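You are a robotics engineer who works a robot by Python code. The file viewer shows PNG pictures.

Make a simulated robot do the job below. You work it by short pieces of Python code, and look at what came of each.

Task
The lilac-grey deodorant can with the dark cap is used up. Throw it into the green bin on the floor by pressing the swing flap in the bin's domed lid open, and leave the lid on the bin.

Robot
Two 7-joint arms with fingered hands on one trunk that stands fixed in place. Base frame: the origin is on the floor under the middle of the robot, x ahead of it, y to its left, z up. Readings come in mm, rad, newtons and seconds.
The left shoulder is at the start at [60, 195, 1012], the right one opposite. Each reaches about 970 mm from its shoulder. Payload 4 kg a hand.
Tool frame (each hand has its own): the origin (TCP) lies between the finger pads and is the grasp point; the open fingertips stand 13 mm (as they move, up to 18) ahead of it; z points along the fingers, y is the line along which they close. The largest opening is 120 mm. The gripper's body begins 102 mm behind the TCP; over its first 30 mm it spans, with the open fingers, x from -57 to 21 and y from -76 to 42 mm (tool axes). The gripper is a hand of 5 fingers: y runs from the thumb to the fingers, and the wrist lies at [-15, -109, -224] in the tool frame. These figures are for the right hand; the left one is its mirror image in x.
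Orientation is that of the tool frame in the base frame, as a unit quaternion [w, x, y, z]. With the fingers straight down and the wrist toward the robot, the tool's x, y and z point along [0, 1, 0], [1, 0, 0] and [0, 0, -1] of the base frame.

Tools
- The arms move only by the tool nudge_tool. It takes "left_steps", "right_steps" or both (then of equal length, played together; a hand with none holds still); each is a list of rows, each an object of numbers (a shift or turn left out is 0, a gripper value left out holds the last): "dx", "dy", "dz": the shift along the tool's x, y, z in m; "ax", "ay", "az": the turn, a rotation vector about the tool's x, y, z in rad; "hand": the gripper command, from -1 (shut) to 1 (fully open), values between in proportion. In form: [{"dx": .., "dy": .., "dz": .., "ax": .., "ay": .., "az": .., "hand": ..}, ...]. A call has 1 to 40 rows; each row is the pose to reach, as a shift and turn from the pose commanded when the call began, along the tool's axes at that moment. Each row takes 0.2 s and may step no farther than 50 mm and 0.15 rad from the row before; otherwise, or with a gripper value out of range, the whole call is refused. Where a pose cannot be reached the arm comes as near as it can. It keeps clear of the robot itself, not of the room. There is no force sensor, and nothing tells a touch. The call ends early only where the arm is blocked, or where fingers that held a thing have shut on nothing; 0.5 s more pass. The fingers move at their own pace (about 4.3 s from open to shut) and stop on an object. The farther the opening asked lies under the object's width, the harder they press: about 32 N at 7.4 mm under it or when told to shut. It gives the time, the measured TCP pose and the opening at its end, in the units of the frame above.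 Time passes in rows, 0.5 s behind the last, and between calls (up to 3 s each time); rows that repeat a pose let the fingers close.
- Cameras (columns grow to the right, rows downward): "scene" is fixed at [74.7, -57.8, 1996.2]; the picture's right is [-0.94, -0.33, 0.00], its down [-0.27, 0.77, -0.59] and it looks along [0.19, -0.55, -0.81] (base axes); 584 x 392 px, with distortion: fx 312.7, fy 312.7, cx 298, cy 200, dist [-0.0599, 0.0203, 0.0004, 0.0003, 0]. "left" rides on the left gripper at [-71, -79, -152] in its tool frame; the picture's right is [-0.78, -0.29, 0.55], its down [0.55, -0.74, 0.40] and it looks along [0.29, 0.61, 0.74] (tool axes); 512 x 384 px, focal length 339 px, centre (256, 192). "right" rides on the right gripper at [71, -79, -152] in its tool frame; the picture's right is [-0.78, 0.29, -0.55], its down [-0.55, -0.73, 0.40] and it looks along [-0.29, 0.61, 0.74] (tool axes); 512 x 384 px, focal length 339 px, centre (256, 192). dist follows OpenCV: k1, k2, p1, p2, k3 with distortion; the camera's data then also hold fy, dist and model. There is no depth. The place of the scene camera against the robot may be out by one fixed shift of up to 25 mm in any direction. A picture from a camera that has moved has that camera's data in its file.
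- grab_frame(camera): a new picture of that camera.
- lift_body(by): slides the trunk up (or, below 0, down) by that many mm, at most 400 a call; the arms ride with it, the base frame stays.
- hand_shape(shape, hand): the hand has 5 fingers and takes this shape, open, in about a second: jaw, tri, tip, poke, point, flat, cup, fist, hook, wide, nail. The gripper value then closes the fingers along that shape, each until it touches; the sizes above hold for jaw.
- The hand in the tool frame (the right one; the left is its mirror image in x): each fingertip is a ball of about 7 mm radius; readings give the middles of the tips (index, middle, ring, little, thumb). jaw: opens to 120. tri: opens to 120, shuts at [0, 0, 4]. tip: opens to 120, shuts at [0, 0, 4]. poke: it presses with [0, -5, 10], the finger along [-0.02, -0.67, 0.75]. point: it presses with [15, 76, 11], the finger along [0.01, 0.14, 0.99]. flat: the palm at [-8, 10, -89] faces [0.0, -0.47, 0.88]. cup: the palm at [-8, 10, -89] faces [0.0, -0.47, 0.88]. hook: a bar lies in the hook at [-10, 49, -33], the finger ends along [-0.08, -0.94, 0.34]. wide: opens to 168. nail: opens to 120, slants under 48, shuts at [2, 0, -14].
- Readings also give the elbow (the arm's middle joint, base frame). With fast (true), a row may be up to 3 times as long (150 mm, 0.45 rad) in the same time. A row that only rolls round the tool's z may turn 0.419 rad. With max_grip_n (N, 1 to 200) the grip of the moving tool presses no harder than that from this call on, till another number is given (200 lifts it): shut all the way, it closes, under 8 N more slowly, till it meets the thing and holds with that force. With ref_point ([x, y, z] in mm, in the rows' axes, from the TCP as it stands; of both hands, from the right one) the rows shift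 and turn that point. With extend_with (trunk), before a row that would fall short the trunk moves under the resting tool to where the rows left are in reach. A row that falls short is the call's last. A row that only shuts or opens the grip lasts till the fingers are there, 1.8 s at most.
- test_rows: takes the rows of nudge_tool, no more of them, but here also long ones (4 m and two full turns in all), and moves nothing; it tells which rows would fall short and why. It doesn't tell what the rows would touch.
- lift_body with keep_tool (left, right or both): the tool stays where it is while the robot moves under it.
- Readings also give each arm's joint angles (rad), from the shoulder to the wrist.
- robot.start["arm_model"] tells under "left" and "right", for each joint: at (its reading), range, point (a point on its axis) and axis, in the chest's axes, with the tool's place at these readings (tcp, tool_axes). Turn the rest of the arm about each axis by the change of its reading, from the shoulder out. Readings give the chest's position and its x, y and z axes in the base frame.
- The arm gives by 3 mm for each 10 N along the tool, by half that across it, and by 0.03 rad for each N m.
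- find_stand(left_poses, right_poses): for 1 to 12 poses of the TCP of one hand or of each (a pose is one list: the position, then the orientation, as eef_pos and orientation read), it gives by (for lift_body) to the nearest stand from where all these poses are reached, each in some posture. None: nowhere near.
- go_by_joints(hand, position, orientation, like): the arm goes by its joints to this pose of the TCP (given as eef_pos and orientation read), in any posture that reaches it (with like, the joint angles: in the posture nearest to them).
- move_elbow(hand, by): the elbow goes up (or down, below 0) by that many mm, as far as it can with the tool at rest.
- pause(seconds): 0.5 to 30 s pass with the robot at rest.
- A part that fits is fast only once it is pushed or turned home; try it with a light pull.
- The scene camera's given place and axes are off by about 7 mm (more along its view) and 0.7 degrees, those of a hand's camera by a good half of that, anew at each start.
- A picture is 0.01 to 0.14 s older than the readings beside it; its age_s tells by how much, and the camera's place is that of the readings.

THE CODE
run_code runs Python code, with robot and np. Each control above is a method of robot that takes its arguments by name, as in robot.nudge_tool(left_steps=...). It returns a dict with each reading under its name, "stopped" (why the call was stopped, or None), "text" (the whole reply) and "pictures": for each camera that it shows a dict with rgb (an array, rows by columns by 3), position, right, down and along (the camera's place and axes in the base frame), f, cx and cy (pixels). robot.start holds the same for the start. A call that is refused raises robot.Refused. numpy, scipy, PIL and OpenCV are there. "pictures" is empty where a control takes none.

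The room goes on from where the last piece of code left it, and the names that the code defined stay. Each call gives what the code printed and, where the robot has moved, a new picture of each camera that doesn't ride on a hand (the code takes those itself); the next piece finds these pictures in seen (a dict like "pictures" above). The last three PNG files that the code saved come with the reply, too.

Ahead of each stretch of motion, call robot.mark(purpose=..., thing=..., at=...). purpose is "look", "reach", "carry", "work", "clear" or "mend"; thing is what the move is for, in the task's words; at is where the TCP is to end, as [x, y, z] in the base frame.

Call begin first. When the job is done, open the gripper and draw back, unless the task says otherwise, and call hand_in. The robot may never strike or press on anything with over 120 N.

Request:
begin()

```text
The code runs in /workdir/runs/start0.
time: 0.0
left_eef_pos: [411.5, -9.3, 1435.0]
left_orientation: [0.0, 0.708, 0.706, 0.0]
left_opening: 119.6
left_shape: jaw
left_fingertips: [[-6.3, 67.7, 4.3], [11.2, 66.6, 4.4], [28.1, 67.9, 0.1], [42.7, 69.5, -17.6], [-0.2, -66.9, 2.8]]
left_joint angles: [-1.059, 0.482, 0.117, 0.572, -0.848, 1.946, 0.658]
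left_elbow: [151.8, 130.6, 1347.8]
right_eef_pos: [253.3, -326.9, 1447.5]
right_orientation: [0.0, 0.707, 0.707, 0.001]
right_opening: 119.9
right_shape: jaw
right_fingertips: [[6.6, 67.3, 5.1], [-11.0, 66.8, 5.0], [-28.2, 68.1, 0.8], [-43.0, 68.6, -18.2], [0.1, -67.2, 1.9]]
right_joint angles: [0.021, -0.286, 0.534, 0.937, -0.464, 1.962, 0.122]
right_elbow: [-11.2, -293.6, 1347.5]
trunk travel left (down, up): [-434.0, 156.0]
chest position: [-3.6, -3.1, 1013.9]
chest axes: [[1.0, -0.0005, 0.004], [0.0004, 1.0, 0.0032], [-0.004, -0.0032, 1.0]]
at 0 s; pictures: scene
```

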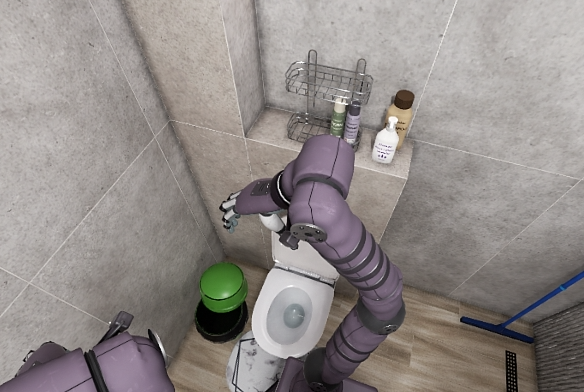

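```python
from PIL import Image
import json
def save(p,name,s=2,crop=None):
    im=Image.fromarray(p['rgb'])
    if crop: im=im.crop(crop)
    im=im.resize((int(im.width*s),int(im.height*s)),Image.LANCZOS); im.save(name)
print(robot.start.keys())
P={}
for c in ['scene','left','right']:
    r=robot.grab_frame(camera=c)
    P[c]=r['pictures'][c]
    print(c,{k:v for k,v in P[c].items() if k!='rgb'})
    save(P[c],c+'.png',2.5)
print(robot.start['arm_model'])
```

```text
dict_keys(['stopped', 'text', 'time', 'left_eef_pos', 'left_orientation', 'left_opening', 'left_shape', 'left_fingertips', 'left_joint angles', 'left_elbow', 'right_eef_pos', 'right_orientation', 'right_opening', 'right_shape', 'right_fingertips', 'right_joint angles', 'right_elbow', 'trunk travel left (down, up)', 'chest position', 'chest axes', 'pictures', 'arm_model'])
scene {'position': array([  74.7,  -57.8, 1996.2]), 'right': array([-0.9444, -0.3288,  0.    ]), 'down': array([-0.2666,  0.7659, -0.5851]), 'along': array([ 0.1924, -0.5526, -0.811 ]), 'f': 312.7, 'cx': 298.0, 'cy': 200.0, 'fy': 312.7, 'dist': array([-0.0599,  0.0203,  0.0004,  0.0003,  0.    ]), 'model': 'radial', 'age_s': 0.09}
left {'position': array([ 330.2,  -79.1, 1587.1]), 'right': array([-0.2902, -0.7837, -0.5491]), 'down': array([-0.7345,  0.5503, -0.397 ]), 'along': array([ 0.6133,  0.2882, -0.7354]), 'f': 339.4, 'cx': 256.0, 'cy': 192.0, 'age_s': 0.092}
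right {'position': array([ 172. , -256.7, 1600.4]), 'right': array([ 0.289 , -0.7868,  0.5453]), 'down': array([-0.7345, -0.5475, -0.4008]), 'along': array([ 0.614 , -0.2847, -0.7362]), 'f': 339.4, 'cx': 256.0, 'cy': 192.0, 'age_s': 0.092}
{'left': {'at': [-1.05889, 0.48101, 0.11746, 0.57177, -0.84806, 1.94674, 0.65851], 'range': [[-2.25147, 2.25147], [-1.46608, 2.05949], [-2.56563, 2.56563], [0.03491, 2.56563], [-2.86234, 2.86234], [-2.00713, 2.00713], [-3.00197, 3.00197]], 'point': [[63.4, 140.4, -158.3], [64.0, 197.9, -2.4], [88.4, 190.3, 100.2], [157.6, 137.5, 333.9], [194.0, 101.6, 441.7], [315.3, 17.1, 642.2], [357.0, 16.7, 586.0]], 'axis': [[0.0037, 0.3459, 0.9383], [0.8711, 0.4596, -0.1729], [-0.2305, 0.0718, -0.9704], [0.9159, 0.3528, -0.1915], [-0.3717, 0.5651, -0.7365], [0.4921, 0.7927, 0.3599], [-0.5958, 0.0052, 0.8032]], 'slides': [False, False, False, False, False, False, False], 'tcp': [422.2, 0.7, 417.8], 'tool_axes': [[0.0007, 1.0, -0.0059], [1.0, -0.0007, -0.0076], [-0.0076, -0.0059, -1.0]]}, 'right': {'at': [0.02077, -0.28641, 0.53425, 0.93724, -0.46496, 1.96105, 0.12182], 'range': [[-2.25147, 2.25147], [-1.46608, 2.05949], [-2.56563, 2.56563], [0.03491, 2.56563], [-2.86234, 2.86234], [-2.00713, 2.00713], [-3.00197, 3.00197]], 'point': [[63.4, -134.9, -157.5], [64.0, -191.4, -1.2], [34.6, -225.3, 94.5], [-2.6, -290.0, 332.6], [28.0, -295.0, 447.8], [156.9, -331.3, 657.8], [198.7, -331.7, 601.6]], 'axis': [[-0.0038, 0.3399, -0.9405], [0.0221, 0.9403, 0.3397], [-0.2788, -0.3205, 0.9053], [-0.4698, 0.8677, 0.1625], [0.51, 0.1166, 0.8522], [-0.0969, 0.9923, -0.0777], [0.5963, -0.0046, -0.8027]], 'slides': [False, False, False, False, False, False, False], 'tcp': [264.0, -317.6, 433.3], 'tool_axes': [[0.0006, 1.0, -0.0053], [1.0, -0.0006, -0.0069], [-0.0069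, -0.0053, -1.0]]}}
at 4 s; pictures: scene.png, left.png, right.png
```

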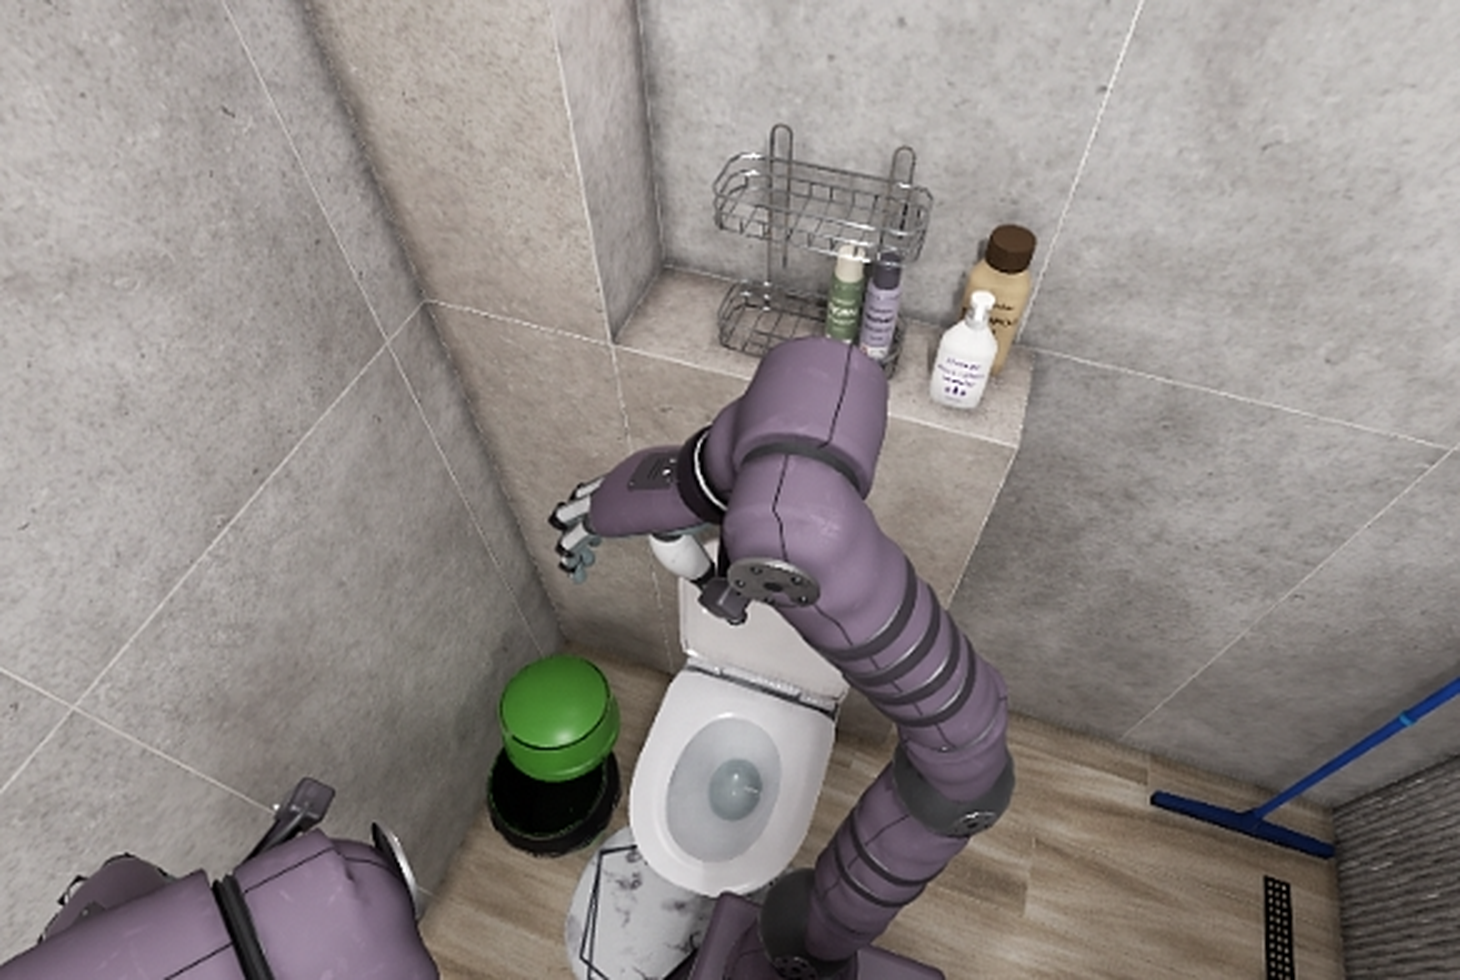

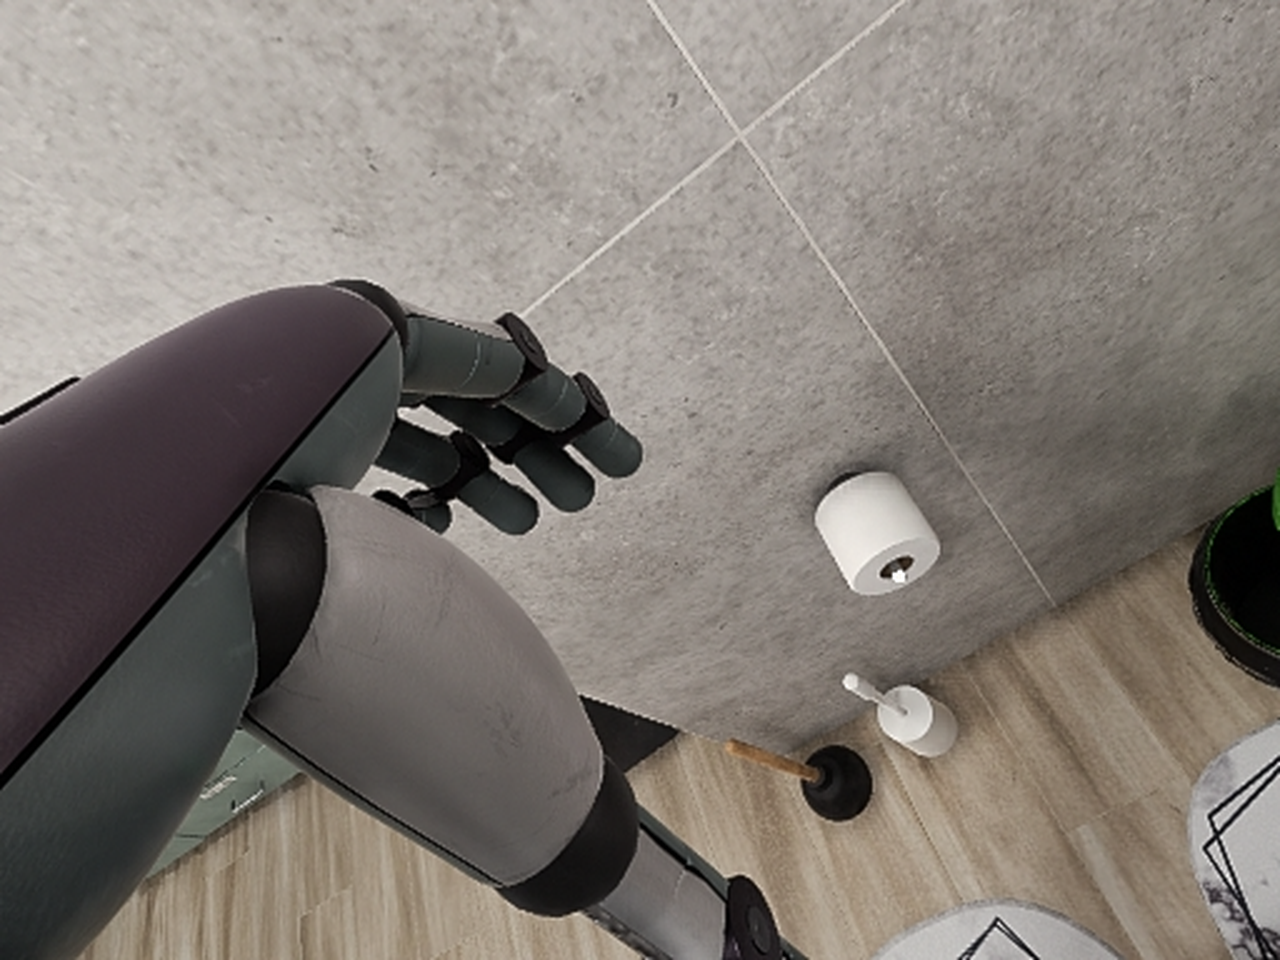

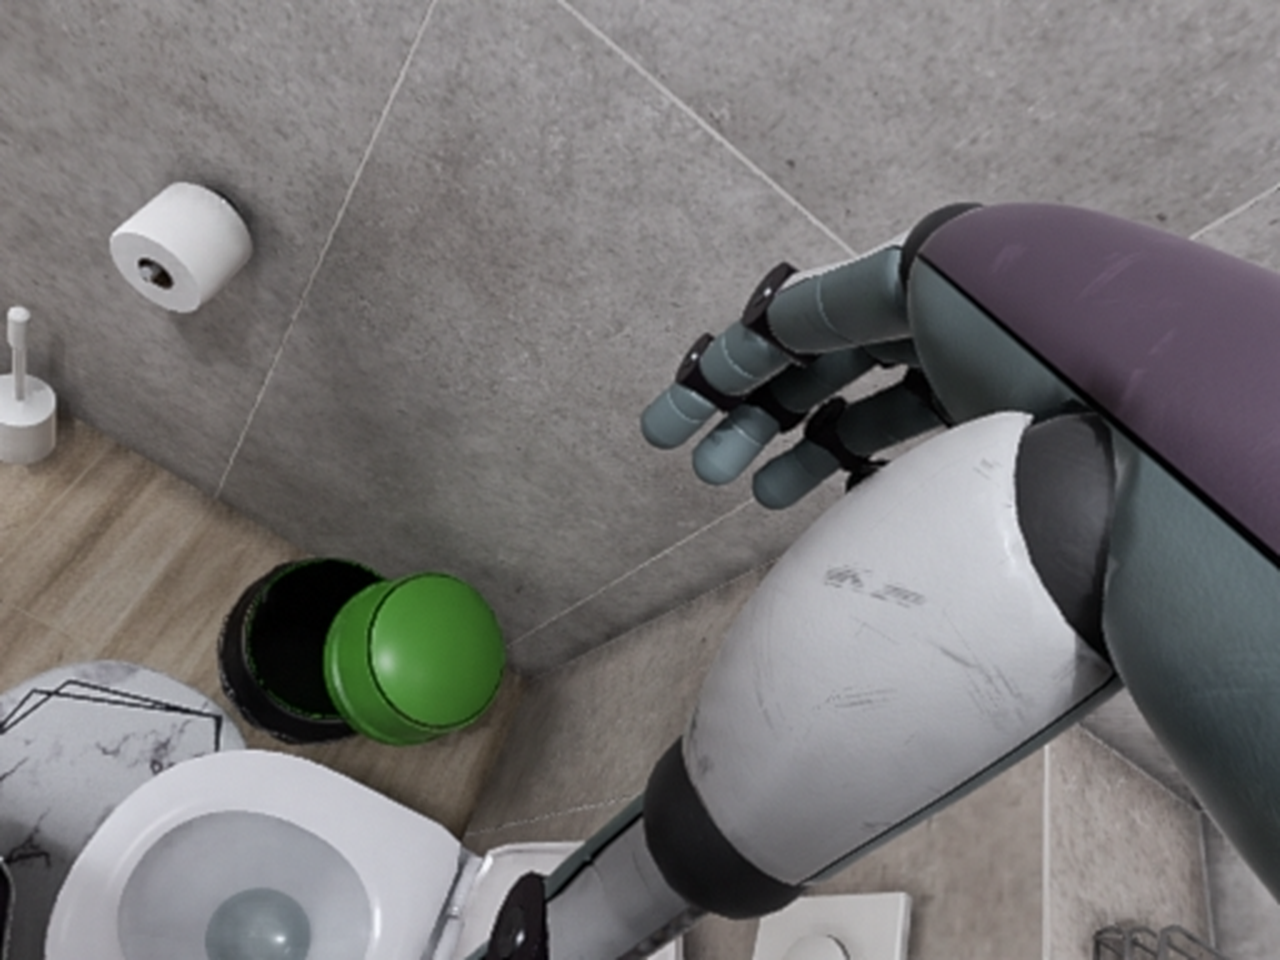

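```python
save(P['scene'],'a.png',10,(180,250,270,355))
save(P['right'],'b.png',8,(75,205,215,315))
save(P['scene'],'c.png',8,(270,35,430,185))
```

```text
at 4 s; pictures: a.png, b.png, c.png
```

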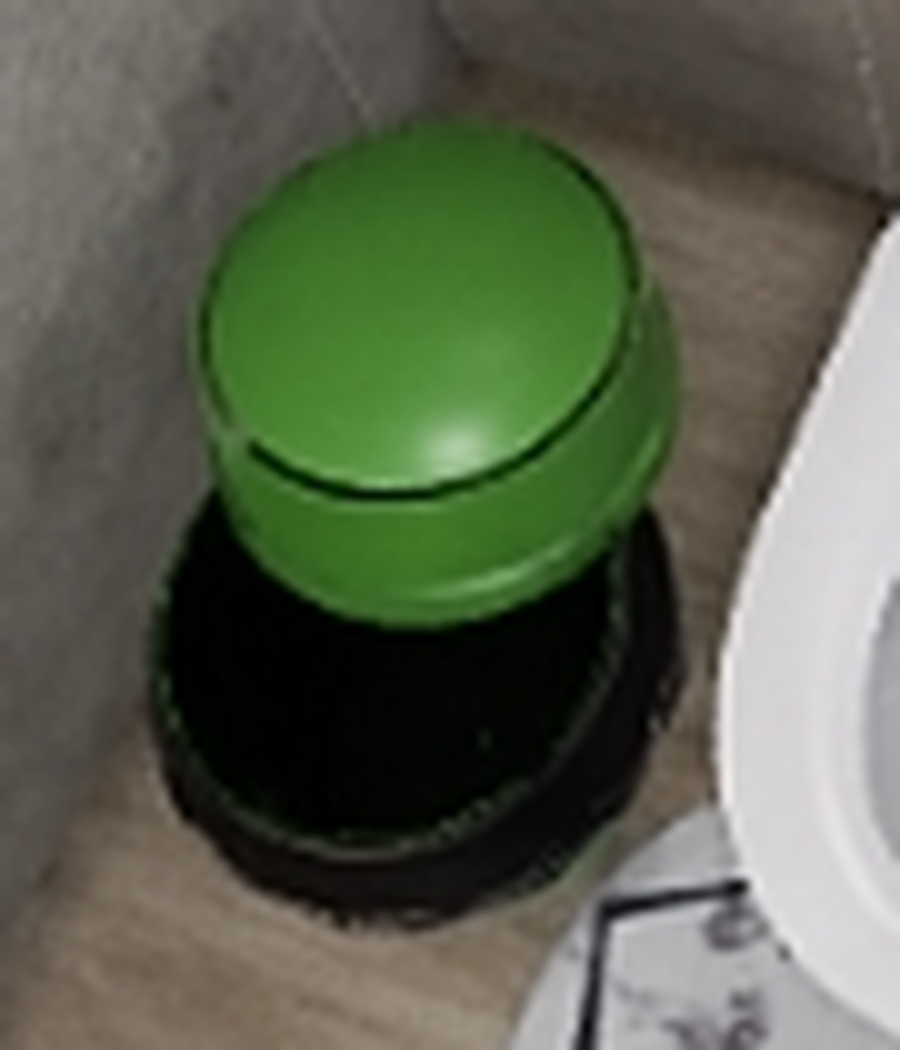

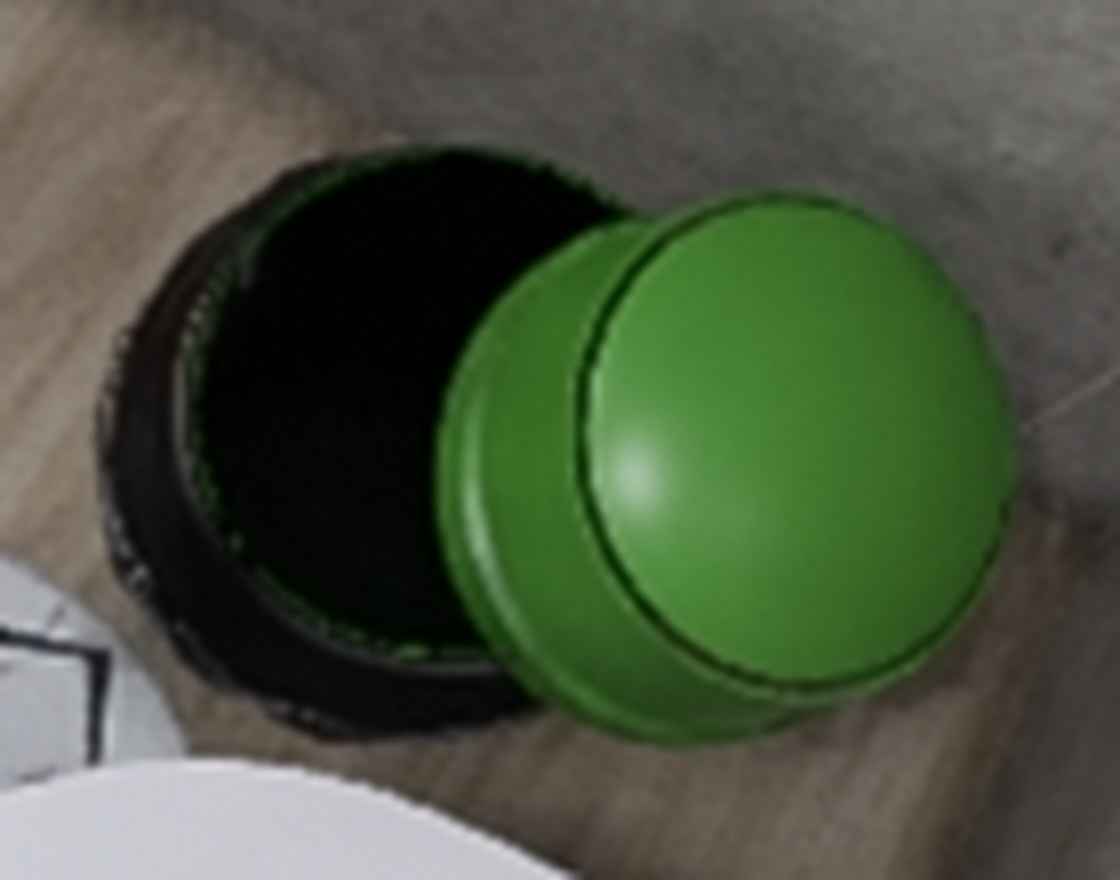

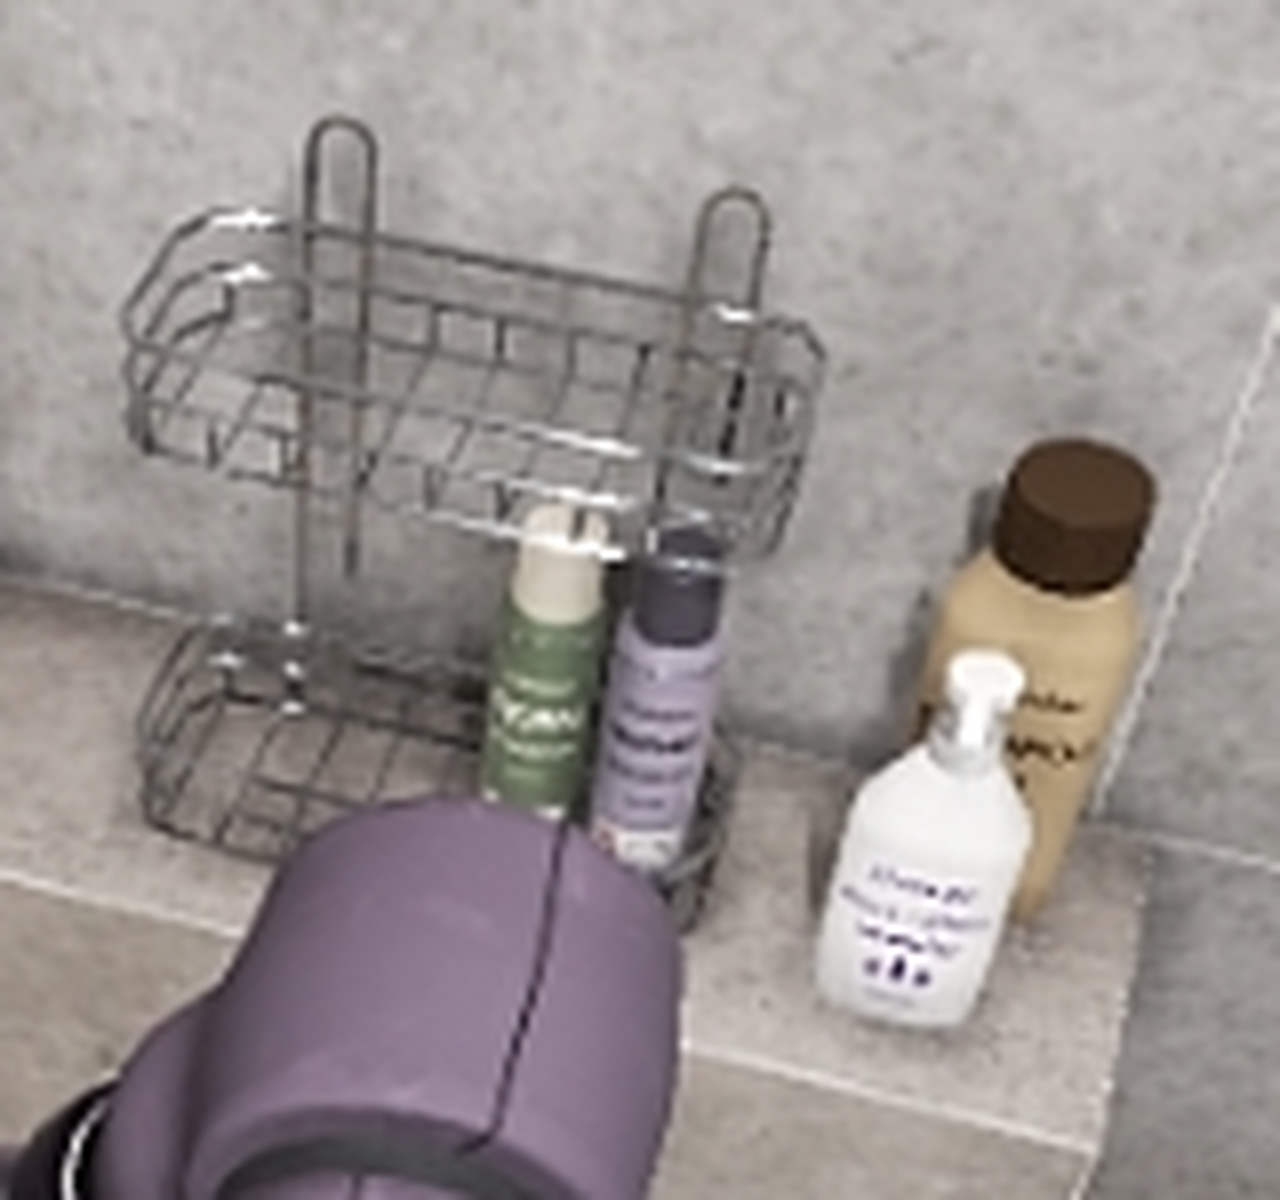

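```python
import cv2
from scipy.optimize import least_squares
from scipy.spatial.transform import Rotation as Rot
def ray(p,u,v):
    if 'dist' in p:
        K=np.array([[p['f'],0,p['cx']],[0,p.get('fy',p['f']),p['cy']],[0,0,1]])
        x,y=cv2.undistortPoints(np.array([[[u,v]]],float),K,np.array(p['dist']))[0,0]
    else:
        x,y=(u-p['cx'])/p['f'],(v-p['cy'])/p['f']
    d=x*np.array(p['right'])+y*np.array(p['down'])+np.array(p['along'])
    return np.array(p['position'],float),d/np.linalg.norm(d)
def proj(p,X):
    X=np.atleast_2d(np.array(X,float))-p['position']
    z=X@p['along'];x=X@p['right']/z;y=X@p['down']/z
    if 'dist' in p:
        k1,k2,p1,p2,k3=p['dist'];r2=x*x+y*y
        g=1+k1*r2+k2*r2**2+k3*r2**3
        x,y=x*g+2*p1*x*y+p2*(r2+2*x*x),y*g+p1*(r2+2*y*y)+2*p2*x*y
    return np.stack([p['cx']+p['f']*x,p['cy']+p.get('fy',p['f'])*y],1)
def tri(*obs):
    A=np.zeros((3,3));b=np.zeros(3);R=[]
    for p,u,v in obs:
        o,d=ray(p,u,v);M=np.eye(3)-np.outer(d,d);A+=M;b+=M@o;R.append((o,M))
    X=np.linalg.solve(A,b)
    return X.round(1),[round(float(np.linalg.norm(M@(X-o))),1) for o,M in R]
def onz(p,u,v,z):
    o,d=ray(p,u,v);return (o+d*(z-o[2])/d[2]).round(1)
def ony(p,u,v,y):
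    o,d=ray(p,u,v);return (o+d*(y-o[1])/d[1]).round(1)
S,R_,L_=P['scene'],P['right'],P['left']
sa=lambda x,y:(180+x/10-.5,250+y/10-.5)
rb=lambda x,y:(75+x/8-.5,205+y/8-.5)
def fitcirc(obs,x0):
    def res(q):
        out=[]
        for p,u,v in obs:
            o,d=ray(p,u,v);X=o+d*(q[2]-o[2])/d[2]
            out.append(np.hypot(X[0]-q[0],X[1]-q[1])-q[3])
        return out
    r=least_squares(res,x0);return r.x.round(1),np.round(r.fun,1)
flap=[(S,*sa(*a)) for a in [(205,340),(255,447),(390,495),(520,462),(600,385),(635,290),(590,175),(240,235)]]+[(R_,*rb(*a)) for a in [(582,410),(620,280),(700,212),(790,198),(600,540),(690,655),(800,688),(920,650),(985,570)]]
print('flap',fitcirc(flap,[700,-400,400,100]))
rim=[(S,*sa(*a)) for a in [(235,525),(300,600),(410,630),(540,595),(640,510),(682,400)]]+[(R_,*rb(*a)) for a in [(435,470),(470,330),(560,245),(470,610),(560,712),(690,746)]]
print('rim',fitcirc(rim,[700,-400,400,100]))
ring=[(S,*sa(*a)) for a in [(158,660),(180,560),(200,780),(350,850),(500,800),(600,690),(625,580)]]+[(R_,*rb(*a)) for a in [(190,400),(250,240),(350,165),(450,147),(580,185),(240,550),(350,640),(470,658)]]
print('ring',fitcirc(ring,[700,-400,300,100]))
s25=lambda x,y:(x/2.5-.5,y/2.5-.5)
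print('floor corner',tri((S,*s25(568,642)),(R_,*s25(522,675))))
print('tile cross',tri((S,*s25(75,710)),(L_,*s25(741,137))))
print('ledge corner',tri((S,*s25(612,344)),(R_,*s25(1048,715))), tri((S,*s25(665,266)),(R_,*s25(1203,812))))
```

```text
flap (array([ 639.2, -495.4,  490. ,  104.5]), array([  2.5,   3.5,   2.3,   5.5,   6.5,   6.8,  -2.4,  -6. , -11.3,
        -2.6,   3.7,   4.8,  -9. ,  -2. ,   0.5,   0.1,  -2.7]))
rim (array([ 667.1, -497.6,  318.7,  130.1]), array([-3.5,  2.1,  4.4,  5.5,  8.7,  7.7, -7.3, -0.5,  3.3, -8.7, -5.6,
       -6.2]))
ring (array([ 629.1, -375.5,  355.1,  118.8]), array([ -2.2,  -8. ,   3.7,   7.4,   6.9,   9.3,   8.1,  -9.1,  -4.2,
         1.9,   4.4,   4.2, -10.3,  -6.9,  -5.1]))
floor corner (array([ 691.9, -638.6,  434.5]), [4.3, 4.3])
tile cross (array([ 859.1,  -95.9, 1201.9]), [0.4, 0.4])
ledge corner (array([ 536.6, -793.8, 1213.2]), [0.8, 0.8]) (array([ 522.6, -953. , 1238.3]), [3.6, 3.6])
at 4 s; pictures: none, as the robot has not moved
```

```python
for nm,p,pts in [('S',S,[(568,642),(420,925),(680,678),(1010,712),(1330,808),(840,725)]),('R',R_,[(522,675),(216,497),(60,415),(465,833)]),('L',L_,[(1055,605),(790,750),(1200,530)])]:
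    for a in pts: print(nm,a,onz(p,*s25(*a),0))
save(L_,'a.png',8,(452,170,512,300))
print('ledge',[onz(S,*s25(*a),1200) for a in [(612,344),(665,266),(1018,445),(1035,347),(425,300)]])
im=R_['rgb'][205:315,75:215].astype(float)/255
Image.fromarray((im**0.4*255).astype(np.uint8)).resize((1120,880),Image.BICUBIC).save('b.png')
```

```text
S (568, 642) [ 859.8 -795.2    0. ]
S (420, 925) [862.7 -34.1   0. ]
S (680, 678) [ 523.7 -800.1    0. ]
S (1010, 712) [-341.  -996.1    0. ]
S (1330, 808) [-1153.1 -1002.1     0. ]
S (840, 725) [  78.5 -815.8    0. ]
R (522, 675) [ 889.9 -786.1    0. ]
R (216, 497) [ 888.9 -100.2    0. ]
R (60, 415) [874.5 184.1   0. ]
R (465, 833) [ 565.1 -805.4    0. ]
L (1055, 605) [875.7 -99.6   0. ]
L (790, 750) [876.9 459.8   0. ]
L (1200, 530) [ 868.8 -357.3    0. ]
ledge [array([ 545. , -805.6, 1200. ]), array([  541.9, -1000.2,  1200. ]), array([ -48.5, -807.1, 1200. ]), array([  -47.7, -1007.2,  1200. ]), array([ 867.7, -802.4, 1200. ])]
at 4 s; pictures: a.png, b.png
```

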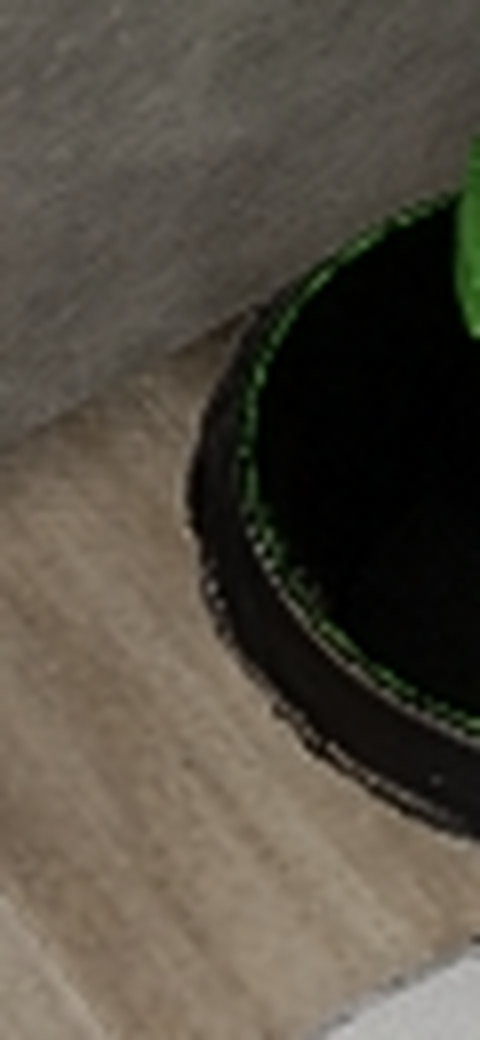

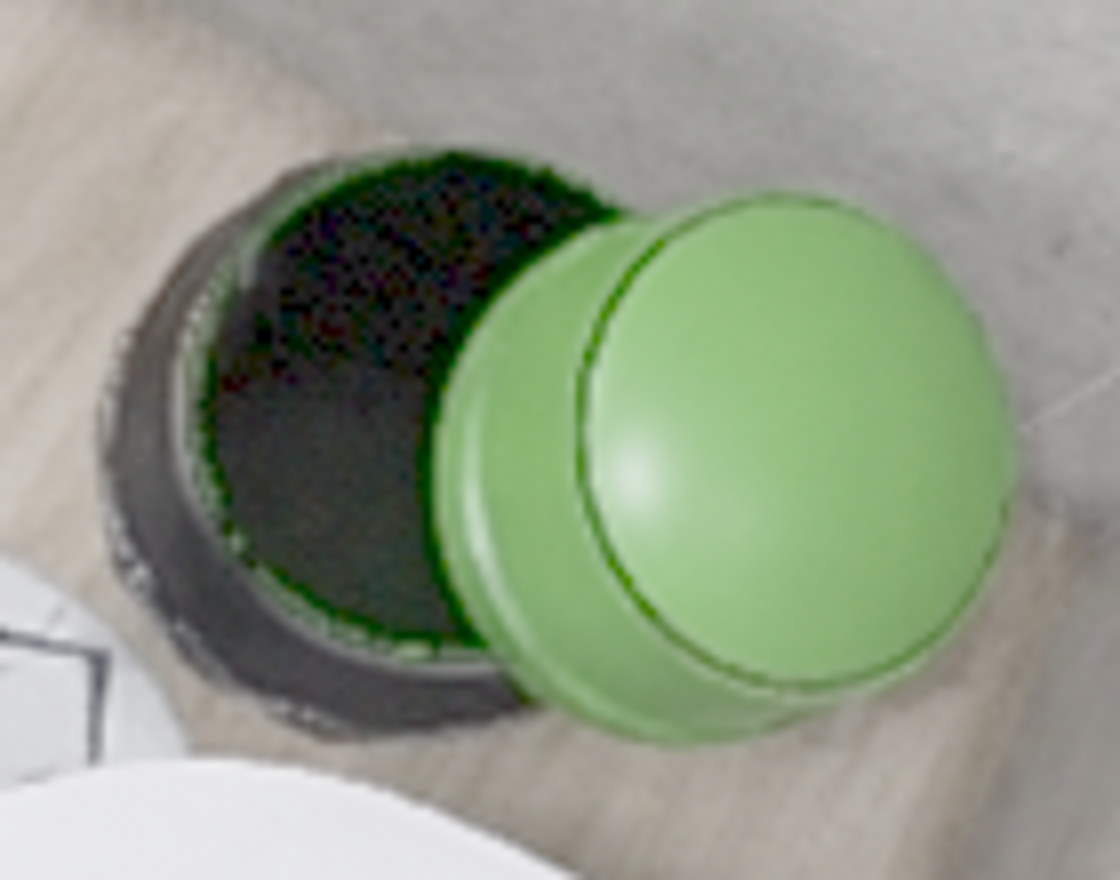

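```python
def avg(c,n=6):
    ps=[robot.grab_frame(camera=c)['pictures'][c] for i in range(n)]
    p=dict(ps[-1]);p['rgbf']=np.mean([q['rgb'].astype(float) for q in ps],0);p['rgb']=p['rgbf'].round().astype(np.uint8);return p
S0=avg('scene');R0=avg('right');L0=avg('left')
def saveg(p,name,s,crop,g=0.5):
    im=p.get('rgbf',p['rgb'].astype(float))[crop[1]:crop[3],crop[0]:crop[2]]/255
    I=Image.fromarray((im**g*255).astype(np.uint8));I.resize((int(I.width*s),int(I.height*s)),Image.BICUBIC).save(name)
saveg(S0,'a.png',10,(180,250,270,355))
saveg(R0,'b.png',8,(75,205,215,315))
saveg(L0,'c.png',8,(452,170,512,300))
print(np.abs(S0['rgbf']-S['rgb']).mean())
```

```text
0.7896313348398718
at 10 s; pictures: a.png, b.png, c.png
```

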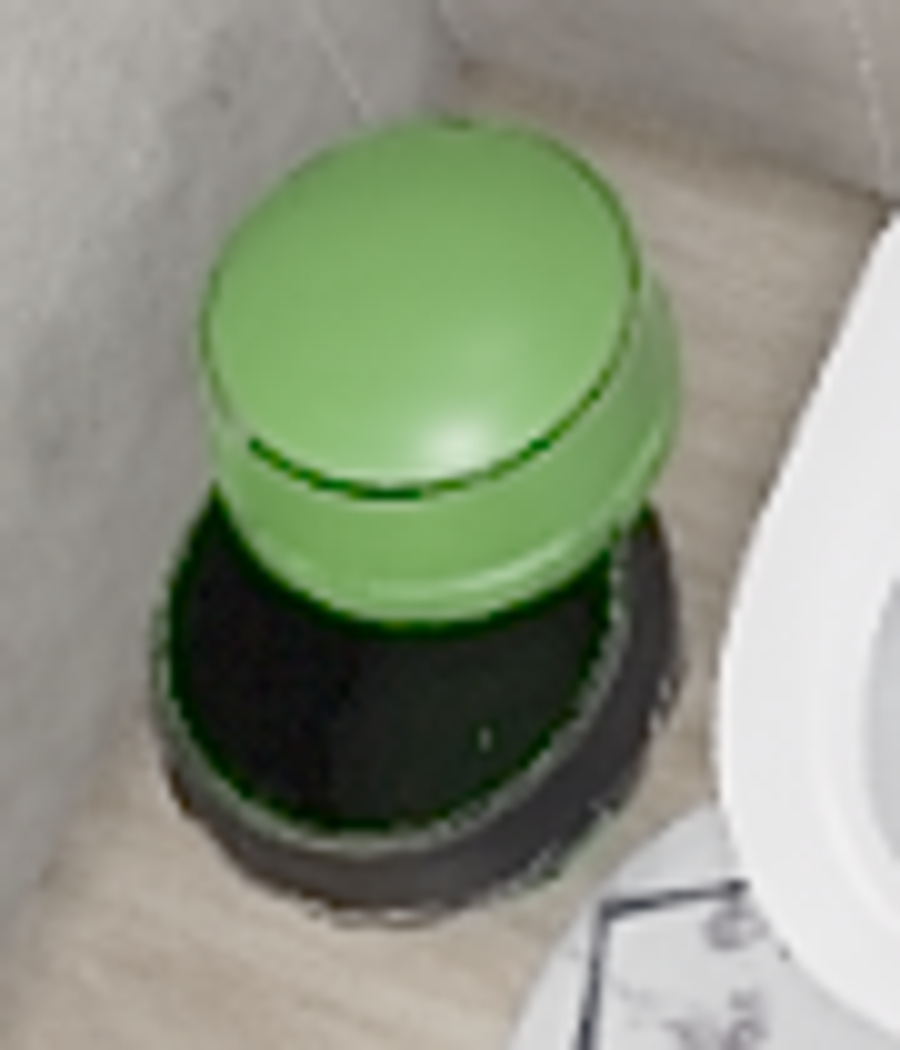

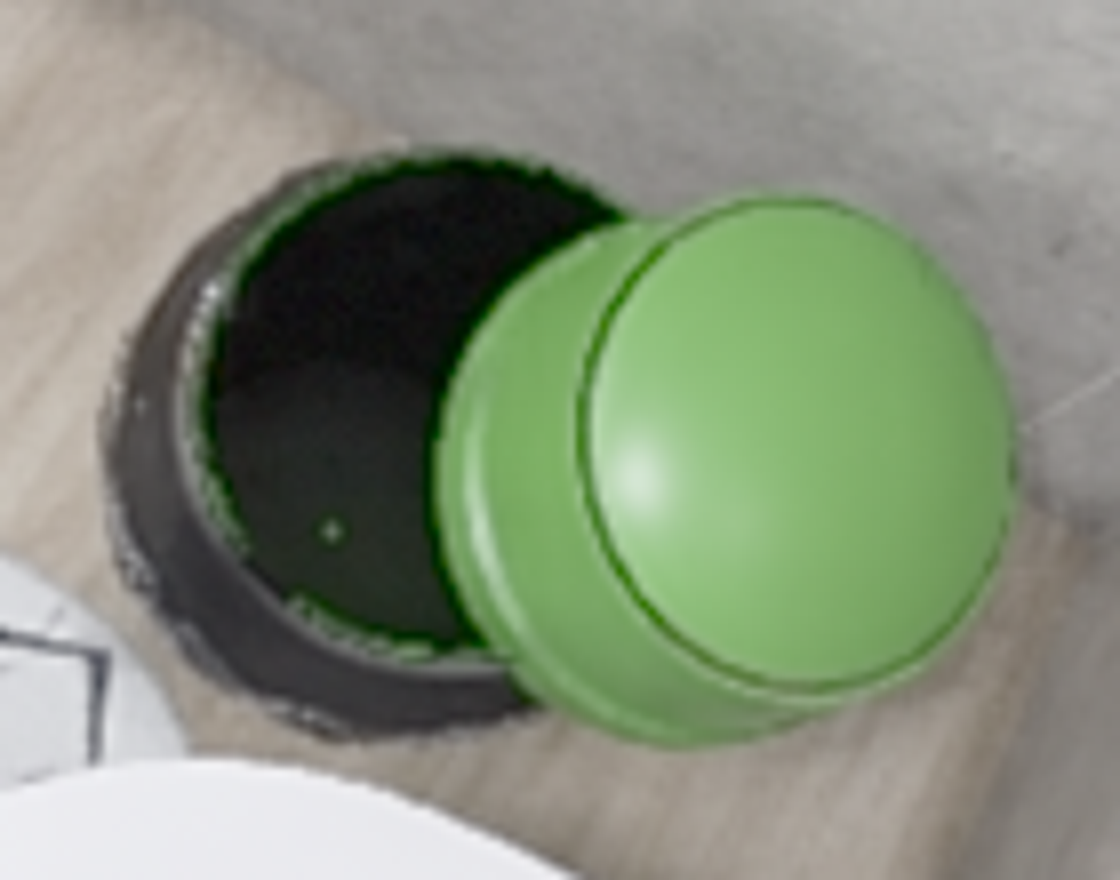

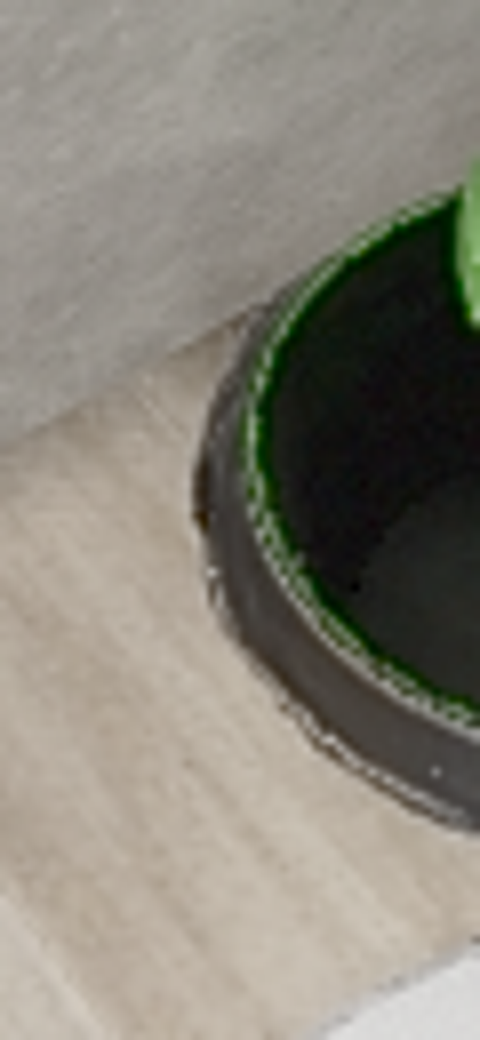

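```python
def ridge(p,a,b,n=8,w=4,sign=1):
    # subpixel bright line between a and b (pixel coords)
    from scipy.ndimage import map_coordinates
    g=p.get('rgbf',p['rgb'].astype(float)).mean(2)*sign
    a=np.array(a,float);b=np.array(b,float);t=(b-a)/np.linalg.norm(b-a);nn=np.array([-t[1],t[0]])
    out=[]
    for s in np.linspace(0.05,.95,n):
        c=a+(b-a)*s;offs=np.arange(-w,w+.01,.1)
        pr=np.mean([map_coordinates(g,[(c+k*t)[1]+offs*nn[1],(c+k*t)[0]+offs*nn[0]],order=3,mode='nearest') for k in range(-4,5)],0)
        out.append(c+nn*offs[np.argmax(pr)])
    return out
lines={ # name: (axis along which the line runs)
 'S':[('xw_h',ridge(S0,s25(5,785),s25(415,310),12)),('xw_v1',ridge(S0,s25(5,672),s25(270,808))),('xw_v2',ridge(S0,s25(228,8),s25(500,570),12)),
      ('yw_h',ridge(S0,s25(435,303),s25(605,342))),('yw_h',ridge(S0,s25(895,416),s25(1010,443),4)),('yw_v',ridge(S0,s25(552,10),s25(628,440))),('yb_h',ridge(S0,s25(1045,349),s25(1440,444))),('yb_v',ridge(S0,s25(1140,5),s25(1040,290)))],
 'R':[('xw_v1',ridge(R0,s25(433,5),s25(220,490),12)),('xw_h',ridge(R0,s25(565,4),s25(845,245))),('xw_v2',ridge(R0,s25(520,638),s25(745,505))),('xw_v2',ridge(R0,s25(1200,233),s25(1275,188),3)),('yw_h',ridge(R0,s25(1048,760),s25(1045,950),5)),('yw_v',ridge(R0,s25(480,830),s25(630,799),5))],
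 'L':[('xw_v1',ridge(L0,s25(652,4),s25(1050,598),12)),('xw_h',ridge(L0,s25(530,312),s25(898,4),12))]}
cams0={'S':S0,'R':R0,'L':L0}
def corr(p,q):
    p=dict(p);Rm=Rot.from_rotvec(q[3:]).as_matrix()
    p['position']=np.array(p['position'])+q[:3]
    for k in ['right','down','along']:p[k]=Rm@np.array(p[k])
    return p
def linedefs(g):
    xw,zh,y1,y2,yw,xv,yb,xb=g
    return {'xw_h':([xw,0,zh],[0,1,0]),'xw_v1':([xw,y1,0],[0,0,1]),'xw_v2':([xw,y2,0],[0,0,1]),'yw_h':([0,yw,zh],[1,0,0]),'yw_v':([xv,yw,0],[0,0,1]),'yb_h':([0,yb,zh],[1,0,0]),'yb_v':([xb,yb,0],[0,0,1]),'xw_f':([xw,0,0],[0,1,0]),'yw_f':([0,yw,0],[1,0,0]),'yb_f':([0,yb,0],[1,0,0])}
floor={'S':[('xw_f',[s25(568,642),s25(420,925)]),('yw_f',[s25(568,642),s25(680,678)]),('yb_f',[s25(1010,712),s25(1330,808)])],'R':[('xw_f',[s25(522,675),s25(216,497)]),('yw_f',[s25(465,833),s25(522,675)])],'L':[('xw_f',[s25(1055,605),s25(790,750)])]}
def lres(p,uv,ln):
    o,d=ray(p,*uv);n=np.cross(np.array(ln[0])-o,ln[1]);n=n/np.linalg.norm(n);return d@n*p['f']
def res(x):
    out=[];D=linedefs(x[18:])
    for i,k in enumerate('SRL'):
        q=x[6*i:6*i+6];p=corr(cams0[k],q)
        out+=list(q[:3]/(14 if k=='S' else 3))+list(q[3:]/(0.01 if k=='S' else 0.006))
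        for nm,pts in lines[k]: out+=[lres(p,uv,D[nm])/0.4 for uv in pts]
        for nm,pts in floor[k]: out+=[lres(p,uv,D[nm])/1.2 for uv in pts]
    return np.array(out)
r=least_squares(res,np.r_[np.zeros(18),870,1200,-100,-700,-800,540,-1000,-50],x_scale=np.r_[[1,1,1,.001,.001,.001]*3,[1]*8],loss='soft_l1')
print(r.x[:18].reshape(3,6).round(4),r.x[18:].round(1),np.abs(r.fun).max(),np.std(r.fun))
BA0=r.x
Sc,Rc,Lc=[corr(cams0[k],r.x[6*i:6*i+6]) for i,k in enumerate('SRL')]
lc=lambda x,y:(452+x/8-.5,170+y/8-.5)
sub=lambda obs:[(Sc if p is S else Rc,u,v) for p,u,v in obs]
print('flap',fitcirc(sub(flap),[700,-400,400,100]))
print('rim',fitcirc(sub(rim)+[(Lc,*lc(455,240)),(Lc,*lc(472,320))],[700,-400,400,100]))
print('ring',fitcirc(sub(ring)+[(Lc,*lc(*a)) for a in [(440,198),(330,265),(250,420),(275,560),(360,660),(460,722)]],[700,-400,300,100]))
```

```text
[[ 7.3793e+00  2.5182e+00 -2.3998e+00  8.0000e-04  3.0000e-04 -1.5000e-03]
 [-8.9580e-01 -1.1470e-01 -5.0441e+00  2.5000e-03  5.8000e-03  2.1000e-03]
 [ 5.6850e-01  8.0000e-04  5.7997e+00  3.4000e-03  2.4000e-03 -1.9000e-03]] [ 869.4 1199.9  -95.9 -695.2 -798.6  549.7 -995.5  -14.4] 3.1375141982449963 0.44984942790093885
flap (array([ 667.3, -509.8,  414.2,  110.6]), array([ 4. ,  1.2, -3.9, -1.8, -0. ,  2.3, -3.2, -2. , -5.4,  0. ,  2.9,
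        1. , -1.3,  5.1,  5.5,  1.2, -5.6]))
rim (array([ 674.8, -500.2,  293.4,  133.5]), array([-1.8,  1.1,  0.5, -1.1,  0.8,  0.1, -1.6,  1.1,  0.3, -0.8,  2. ,
       -1.1,  0.8, -0.3]))
ring (array([ 653.3, -383.6,  279.7,  125.2]), array([ 0.4, -3.3,  2.7,  1.7, -1. ,  1.8,  2.6, -0.6,  0.3,  2.1,  0.9,
       -3.6, -1.4, -0.1, -1.7,  2.2,  1.5, -0.9, -0.5, -1.5, -1.9]))
at 10 s; pictures: none, as the robot has not moved
```

```python
sc=lambda x,y:(270+x/8-.5,35+y/8-.5)
for nm,a in dict(hookL=(343,118),hookR=(738,188),up_back_topL=(310,228),up_back_topR=(735,313),up_back_mid=(250,272),up_back_floor=(500,360),low_back_top=(295,628),low_back_mid=(293,668),low_back_floor=(290,705)).items(): print(nm,ony(Sc,*sc(*a),-990))
for y in (-900,-880,-860):
  print(y)
  for nm,a in dict(up_front_top=(600,445),up_front_mid=(580,495),up_front_floor=(580,548),low_front_floor=(220,850),upL=(135,345),upR=(790,460)).items(): print('  ',nm,ony(Sc,*sc(*a),y))
for y in (-960,-940,-920):
  print(y)
  for nm,a in dict(captop=(690,545),capL=(637,600),capR=(718,612),bodyL=(615,660),bodyR=(720,680),lowL=(590,825),lowR=(685,845),greenR=(603,650),greenL=(500,635),gcapR=(603,585)).items(): print('  ',nm,ony(Sc,*sc(*a),y))
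for nm,a in dict(whiteL=(820,985),whiteR=(965,1015),whiteF=(890,1022),sham=(1030,915)).items(): print(nm,onz(Sc,*sc(*a),1200))
saveg(S0,'a.png',14,(315,75,395,160),0.9)
```

```text
hookL [ 357.1 -990.  1472.2]
hookR [ 195.8 -990.  1473. ]
up_back_topL [ 369.7 -990.  1421.8]
up_back_topR [ 188.5 -990.  1420.3]
up_back_mid [ 396.  -990.  1396.4]
up_back_floor [ 283.5 -990.  1377.9]
low_back_top [ 371.6 -990.  1212.5]
low_back_mid [ 372.1 -990.  1187.9]
low_back_floor [ 373.2 -990.  1164.2]
-900
   up_front_top [ 221.2 -900.  1409.1]
   up_front_mid [ 226.5 -900.  1384.7]
   up_front_floor [ 223.6 -900.  1359.9]
   low_front_floor [ 378.9 -900.  1144.5]
   upL [ 414.6 -900.  1411.8]
   upR [ 147.9 -900.  1419.7]
-880
   up_front_top [ 217.9 -880.  1422.9]
   up_front_mid [ 223.  -880.  1399.1]
   up_front_floor [ 220.3 -880.  1374.9]
   low_front_floor [ 371.8 -880.  1164.6]
   upL [ 406.7 -880.  1425.6]
   upR [ 146.3 -880.  1433.3]
-860
   up_front_top [ 214.6 -860.  1436.8]
   up_front_mid [ 219.6 -860.  1413.5]
   up_front_floor [ 216.9 -860.  1389.9]
   low_front_floor [ 364.8 -860.  1184.7]
   upL [ 398.8 -860.  1439.4]
   upR [ 144.8 -860.  1446.9]
-960
   captop [ 186.8 -960.  1328.3]
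   capL [ 205.6 -960.  1294.4]
   capR [ 169.8 -960.  1297.4]
   bodyL [ 211.2 -960.  1259.7]
   bodyR [ 163.2 -960.  1261.6]
   lowL [ 210.9 -960.  1159.7]
   lowR [ 164.3 -960.  1161.2]
   greenR [ 217.2 -960.  1263.7]
   greenL [ 264.8 -960.  1259.4]
   gcapR [ 221.4 -960.  1298.4]
-940
   captop [ 184.5 -940.  1343. ]
   capL [ 202.9 -940.  1309.9]
   capR [ 167.9 -940.  1312.8]
   bodyL [ 208.3 -940.  1275.9]
   bodyR [ 161.4 -940.  1277.8]
   lowL [ 208.1 -940.  1178.1]
   lowR [ 162.5 -940.  1179.6]
   greenR [ 214.2 -940.  1279.8]
   greenL [ 260.7 -940.  1275.6]
   gcapR [ 218.3 -940.  1313.7]
-920
   captop [ 182.2 -920.  1357.7]
   capL [ 200.1 -920.  1325.3]
   capR [ 165.9 -920.  1328.2]
   bodyL [ 205.5 -920.  1292.1]
   bodyR [ 159.7 -920.  1294. ]
   lowL [ 205.2 -920.  1196.5]
   lowR [ 160.7 -920.  1198. ]
   greenR [ 211.2 -920.  1296. ]
   greenL [ 256.7 -920.  1291.8]
   gcapR [ 215.3 -920.  1329.1]
whiteL [  85.2 -851.7 1200. ]
whiteR [  22.3 -855.1 1200. ]
whiteF [  52.4 -840.2 1200. ]
sham [   4.3 -925.7 1200. ]
at 10 s; pictures: a.png
```

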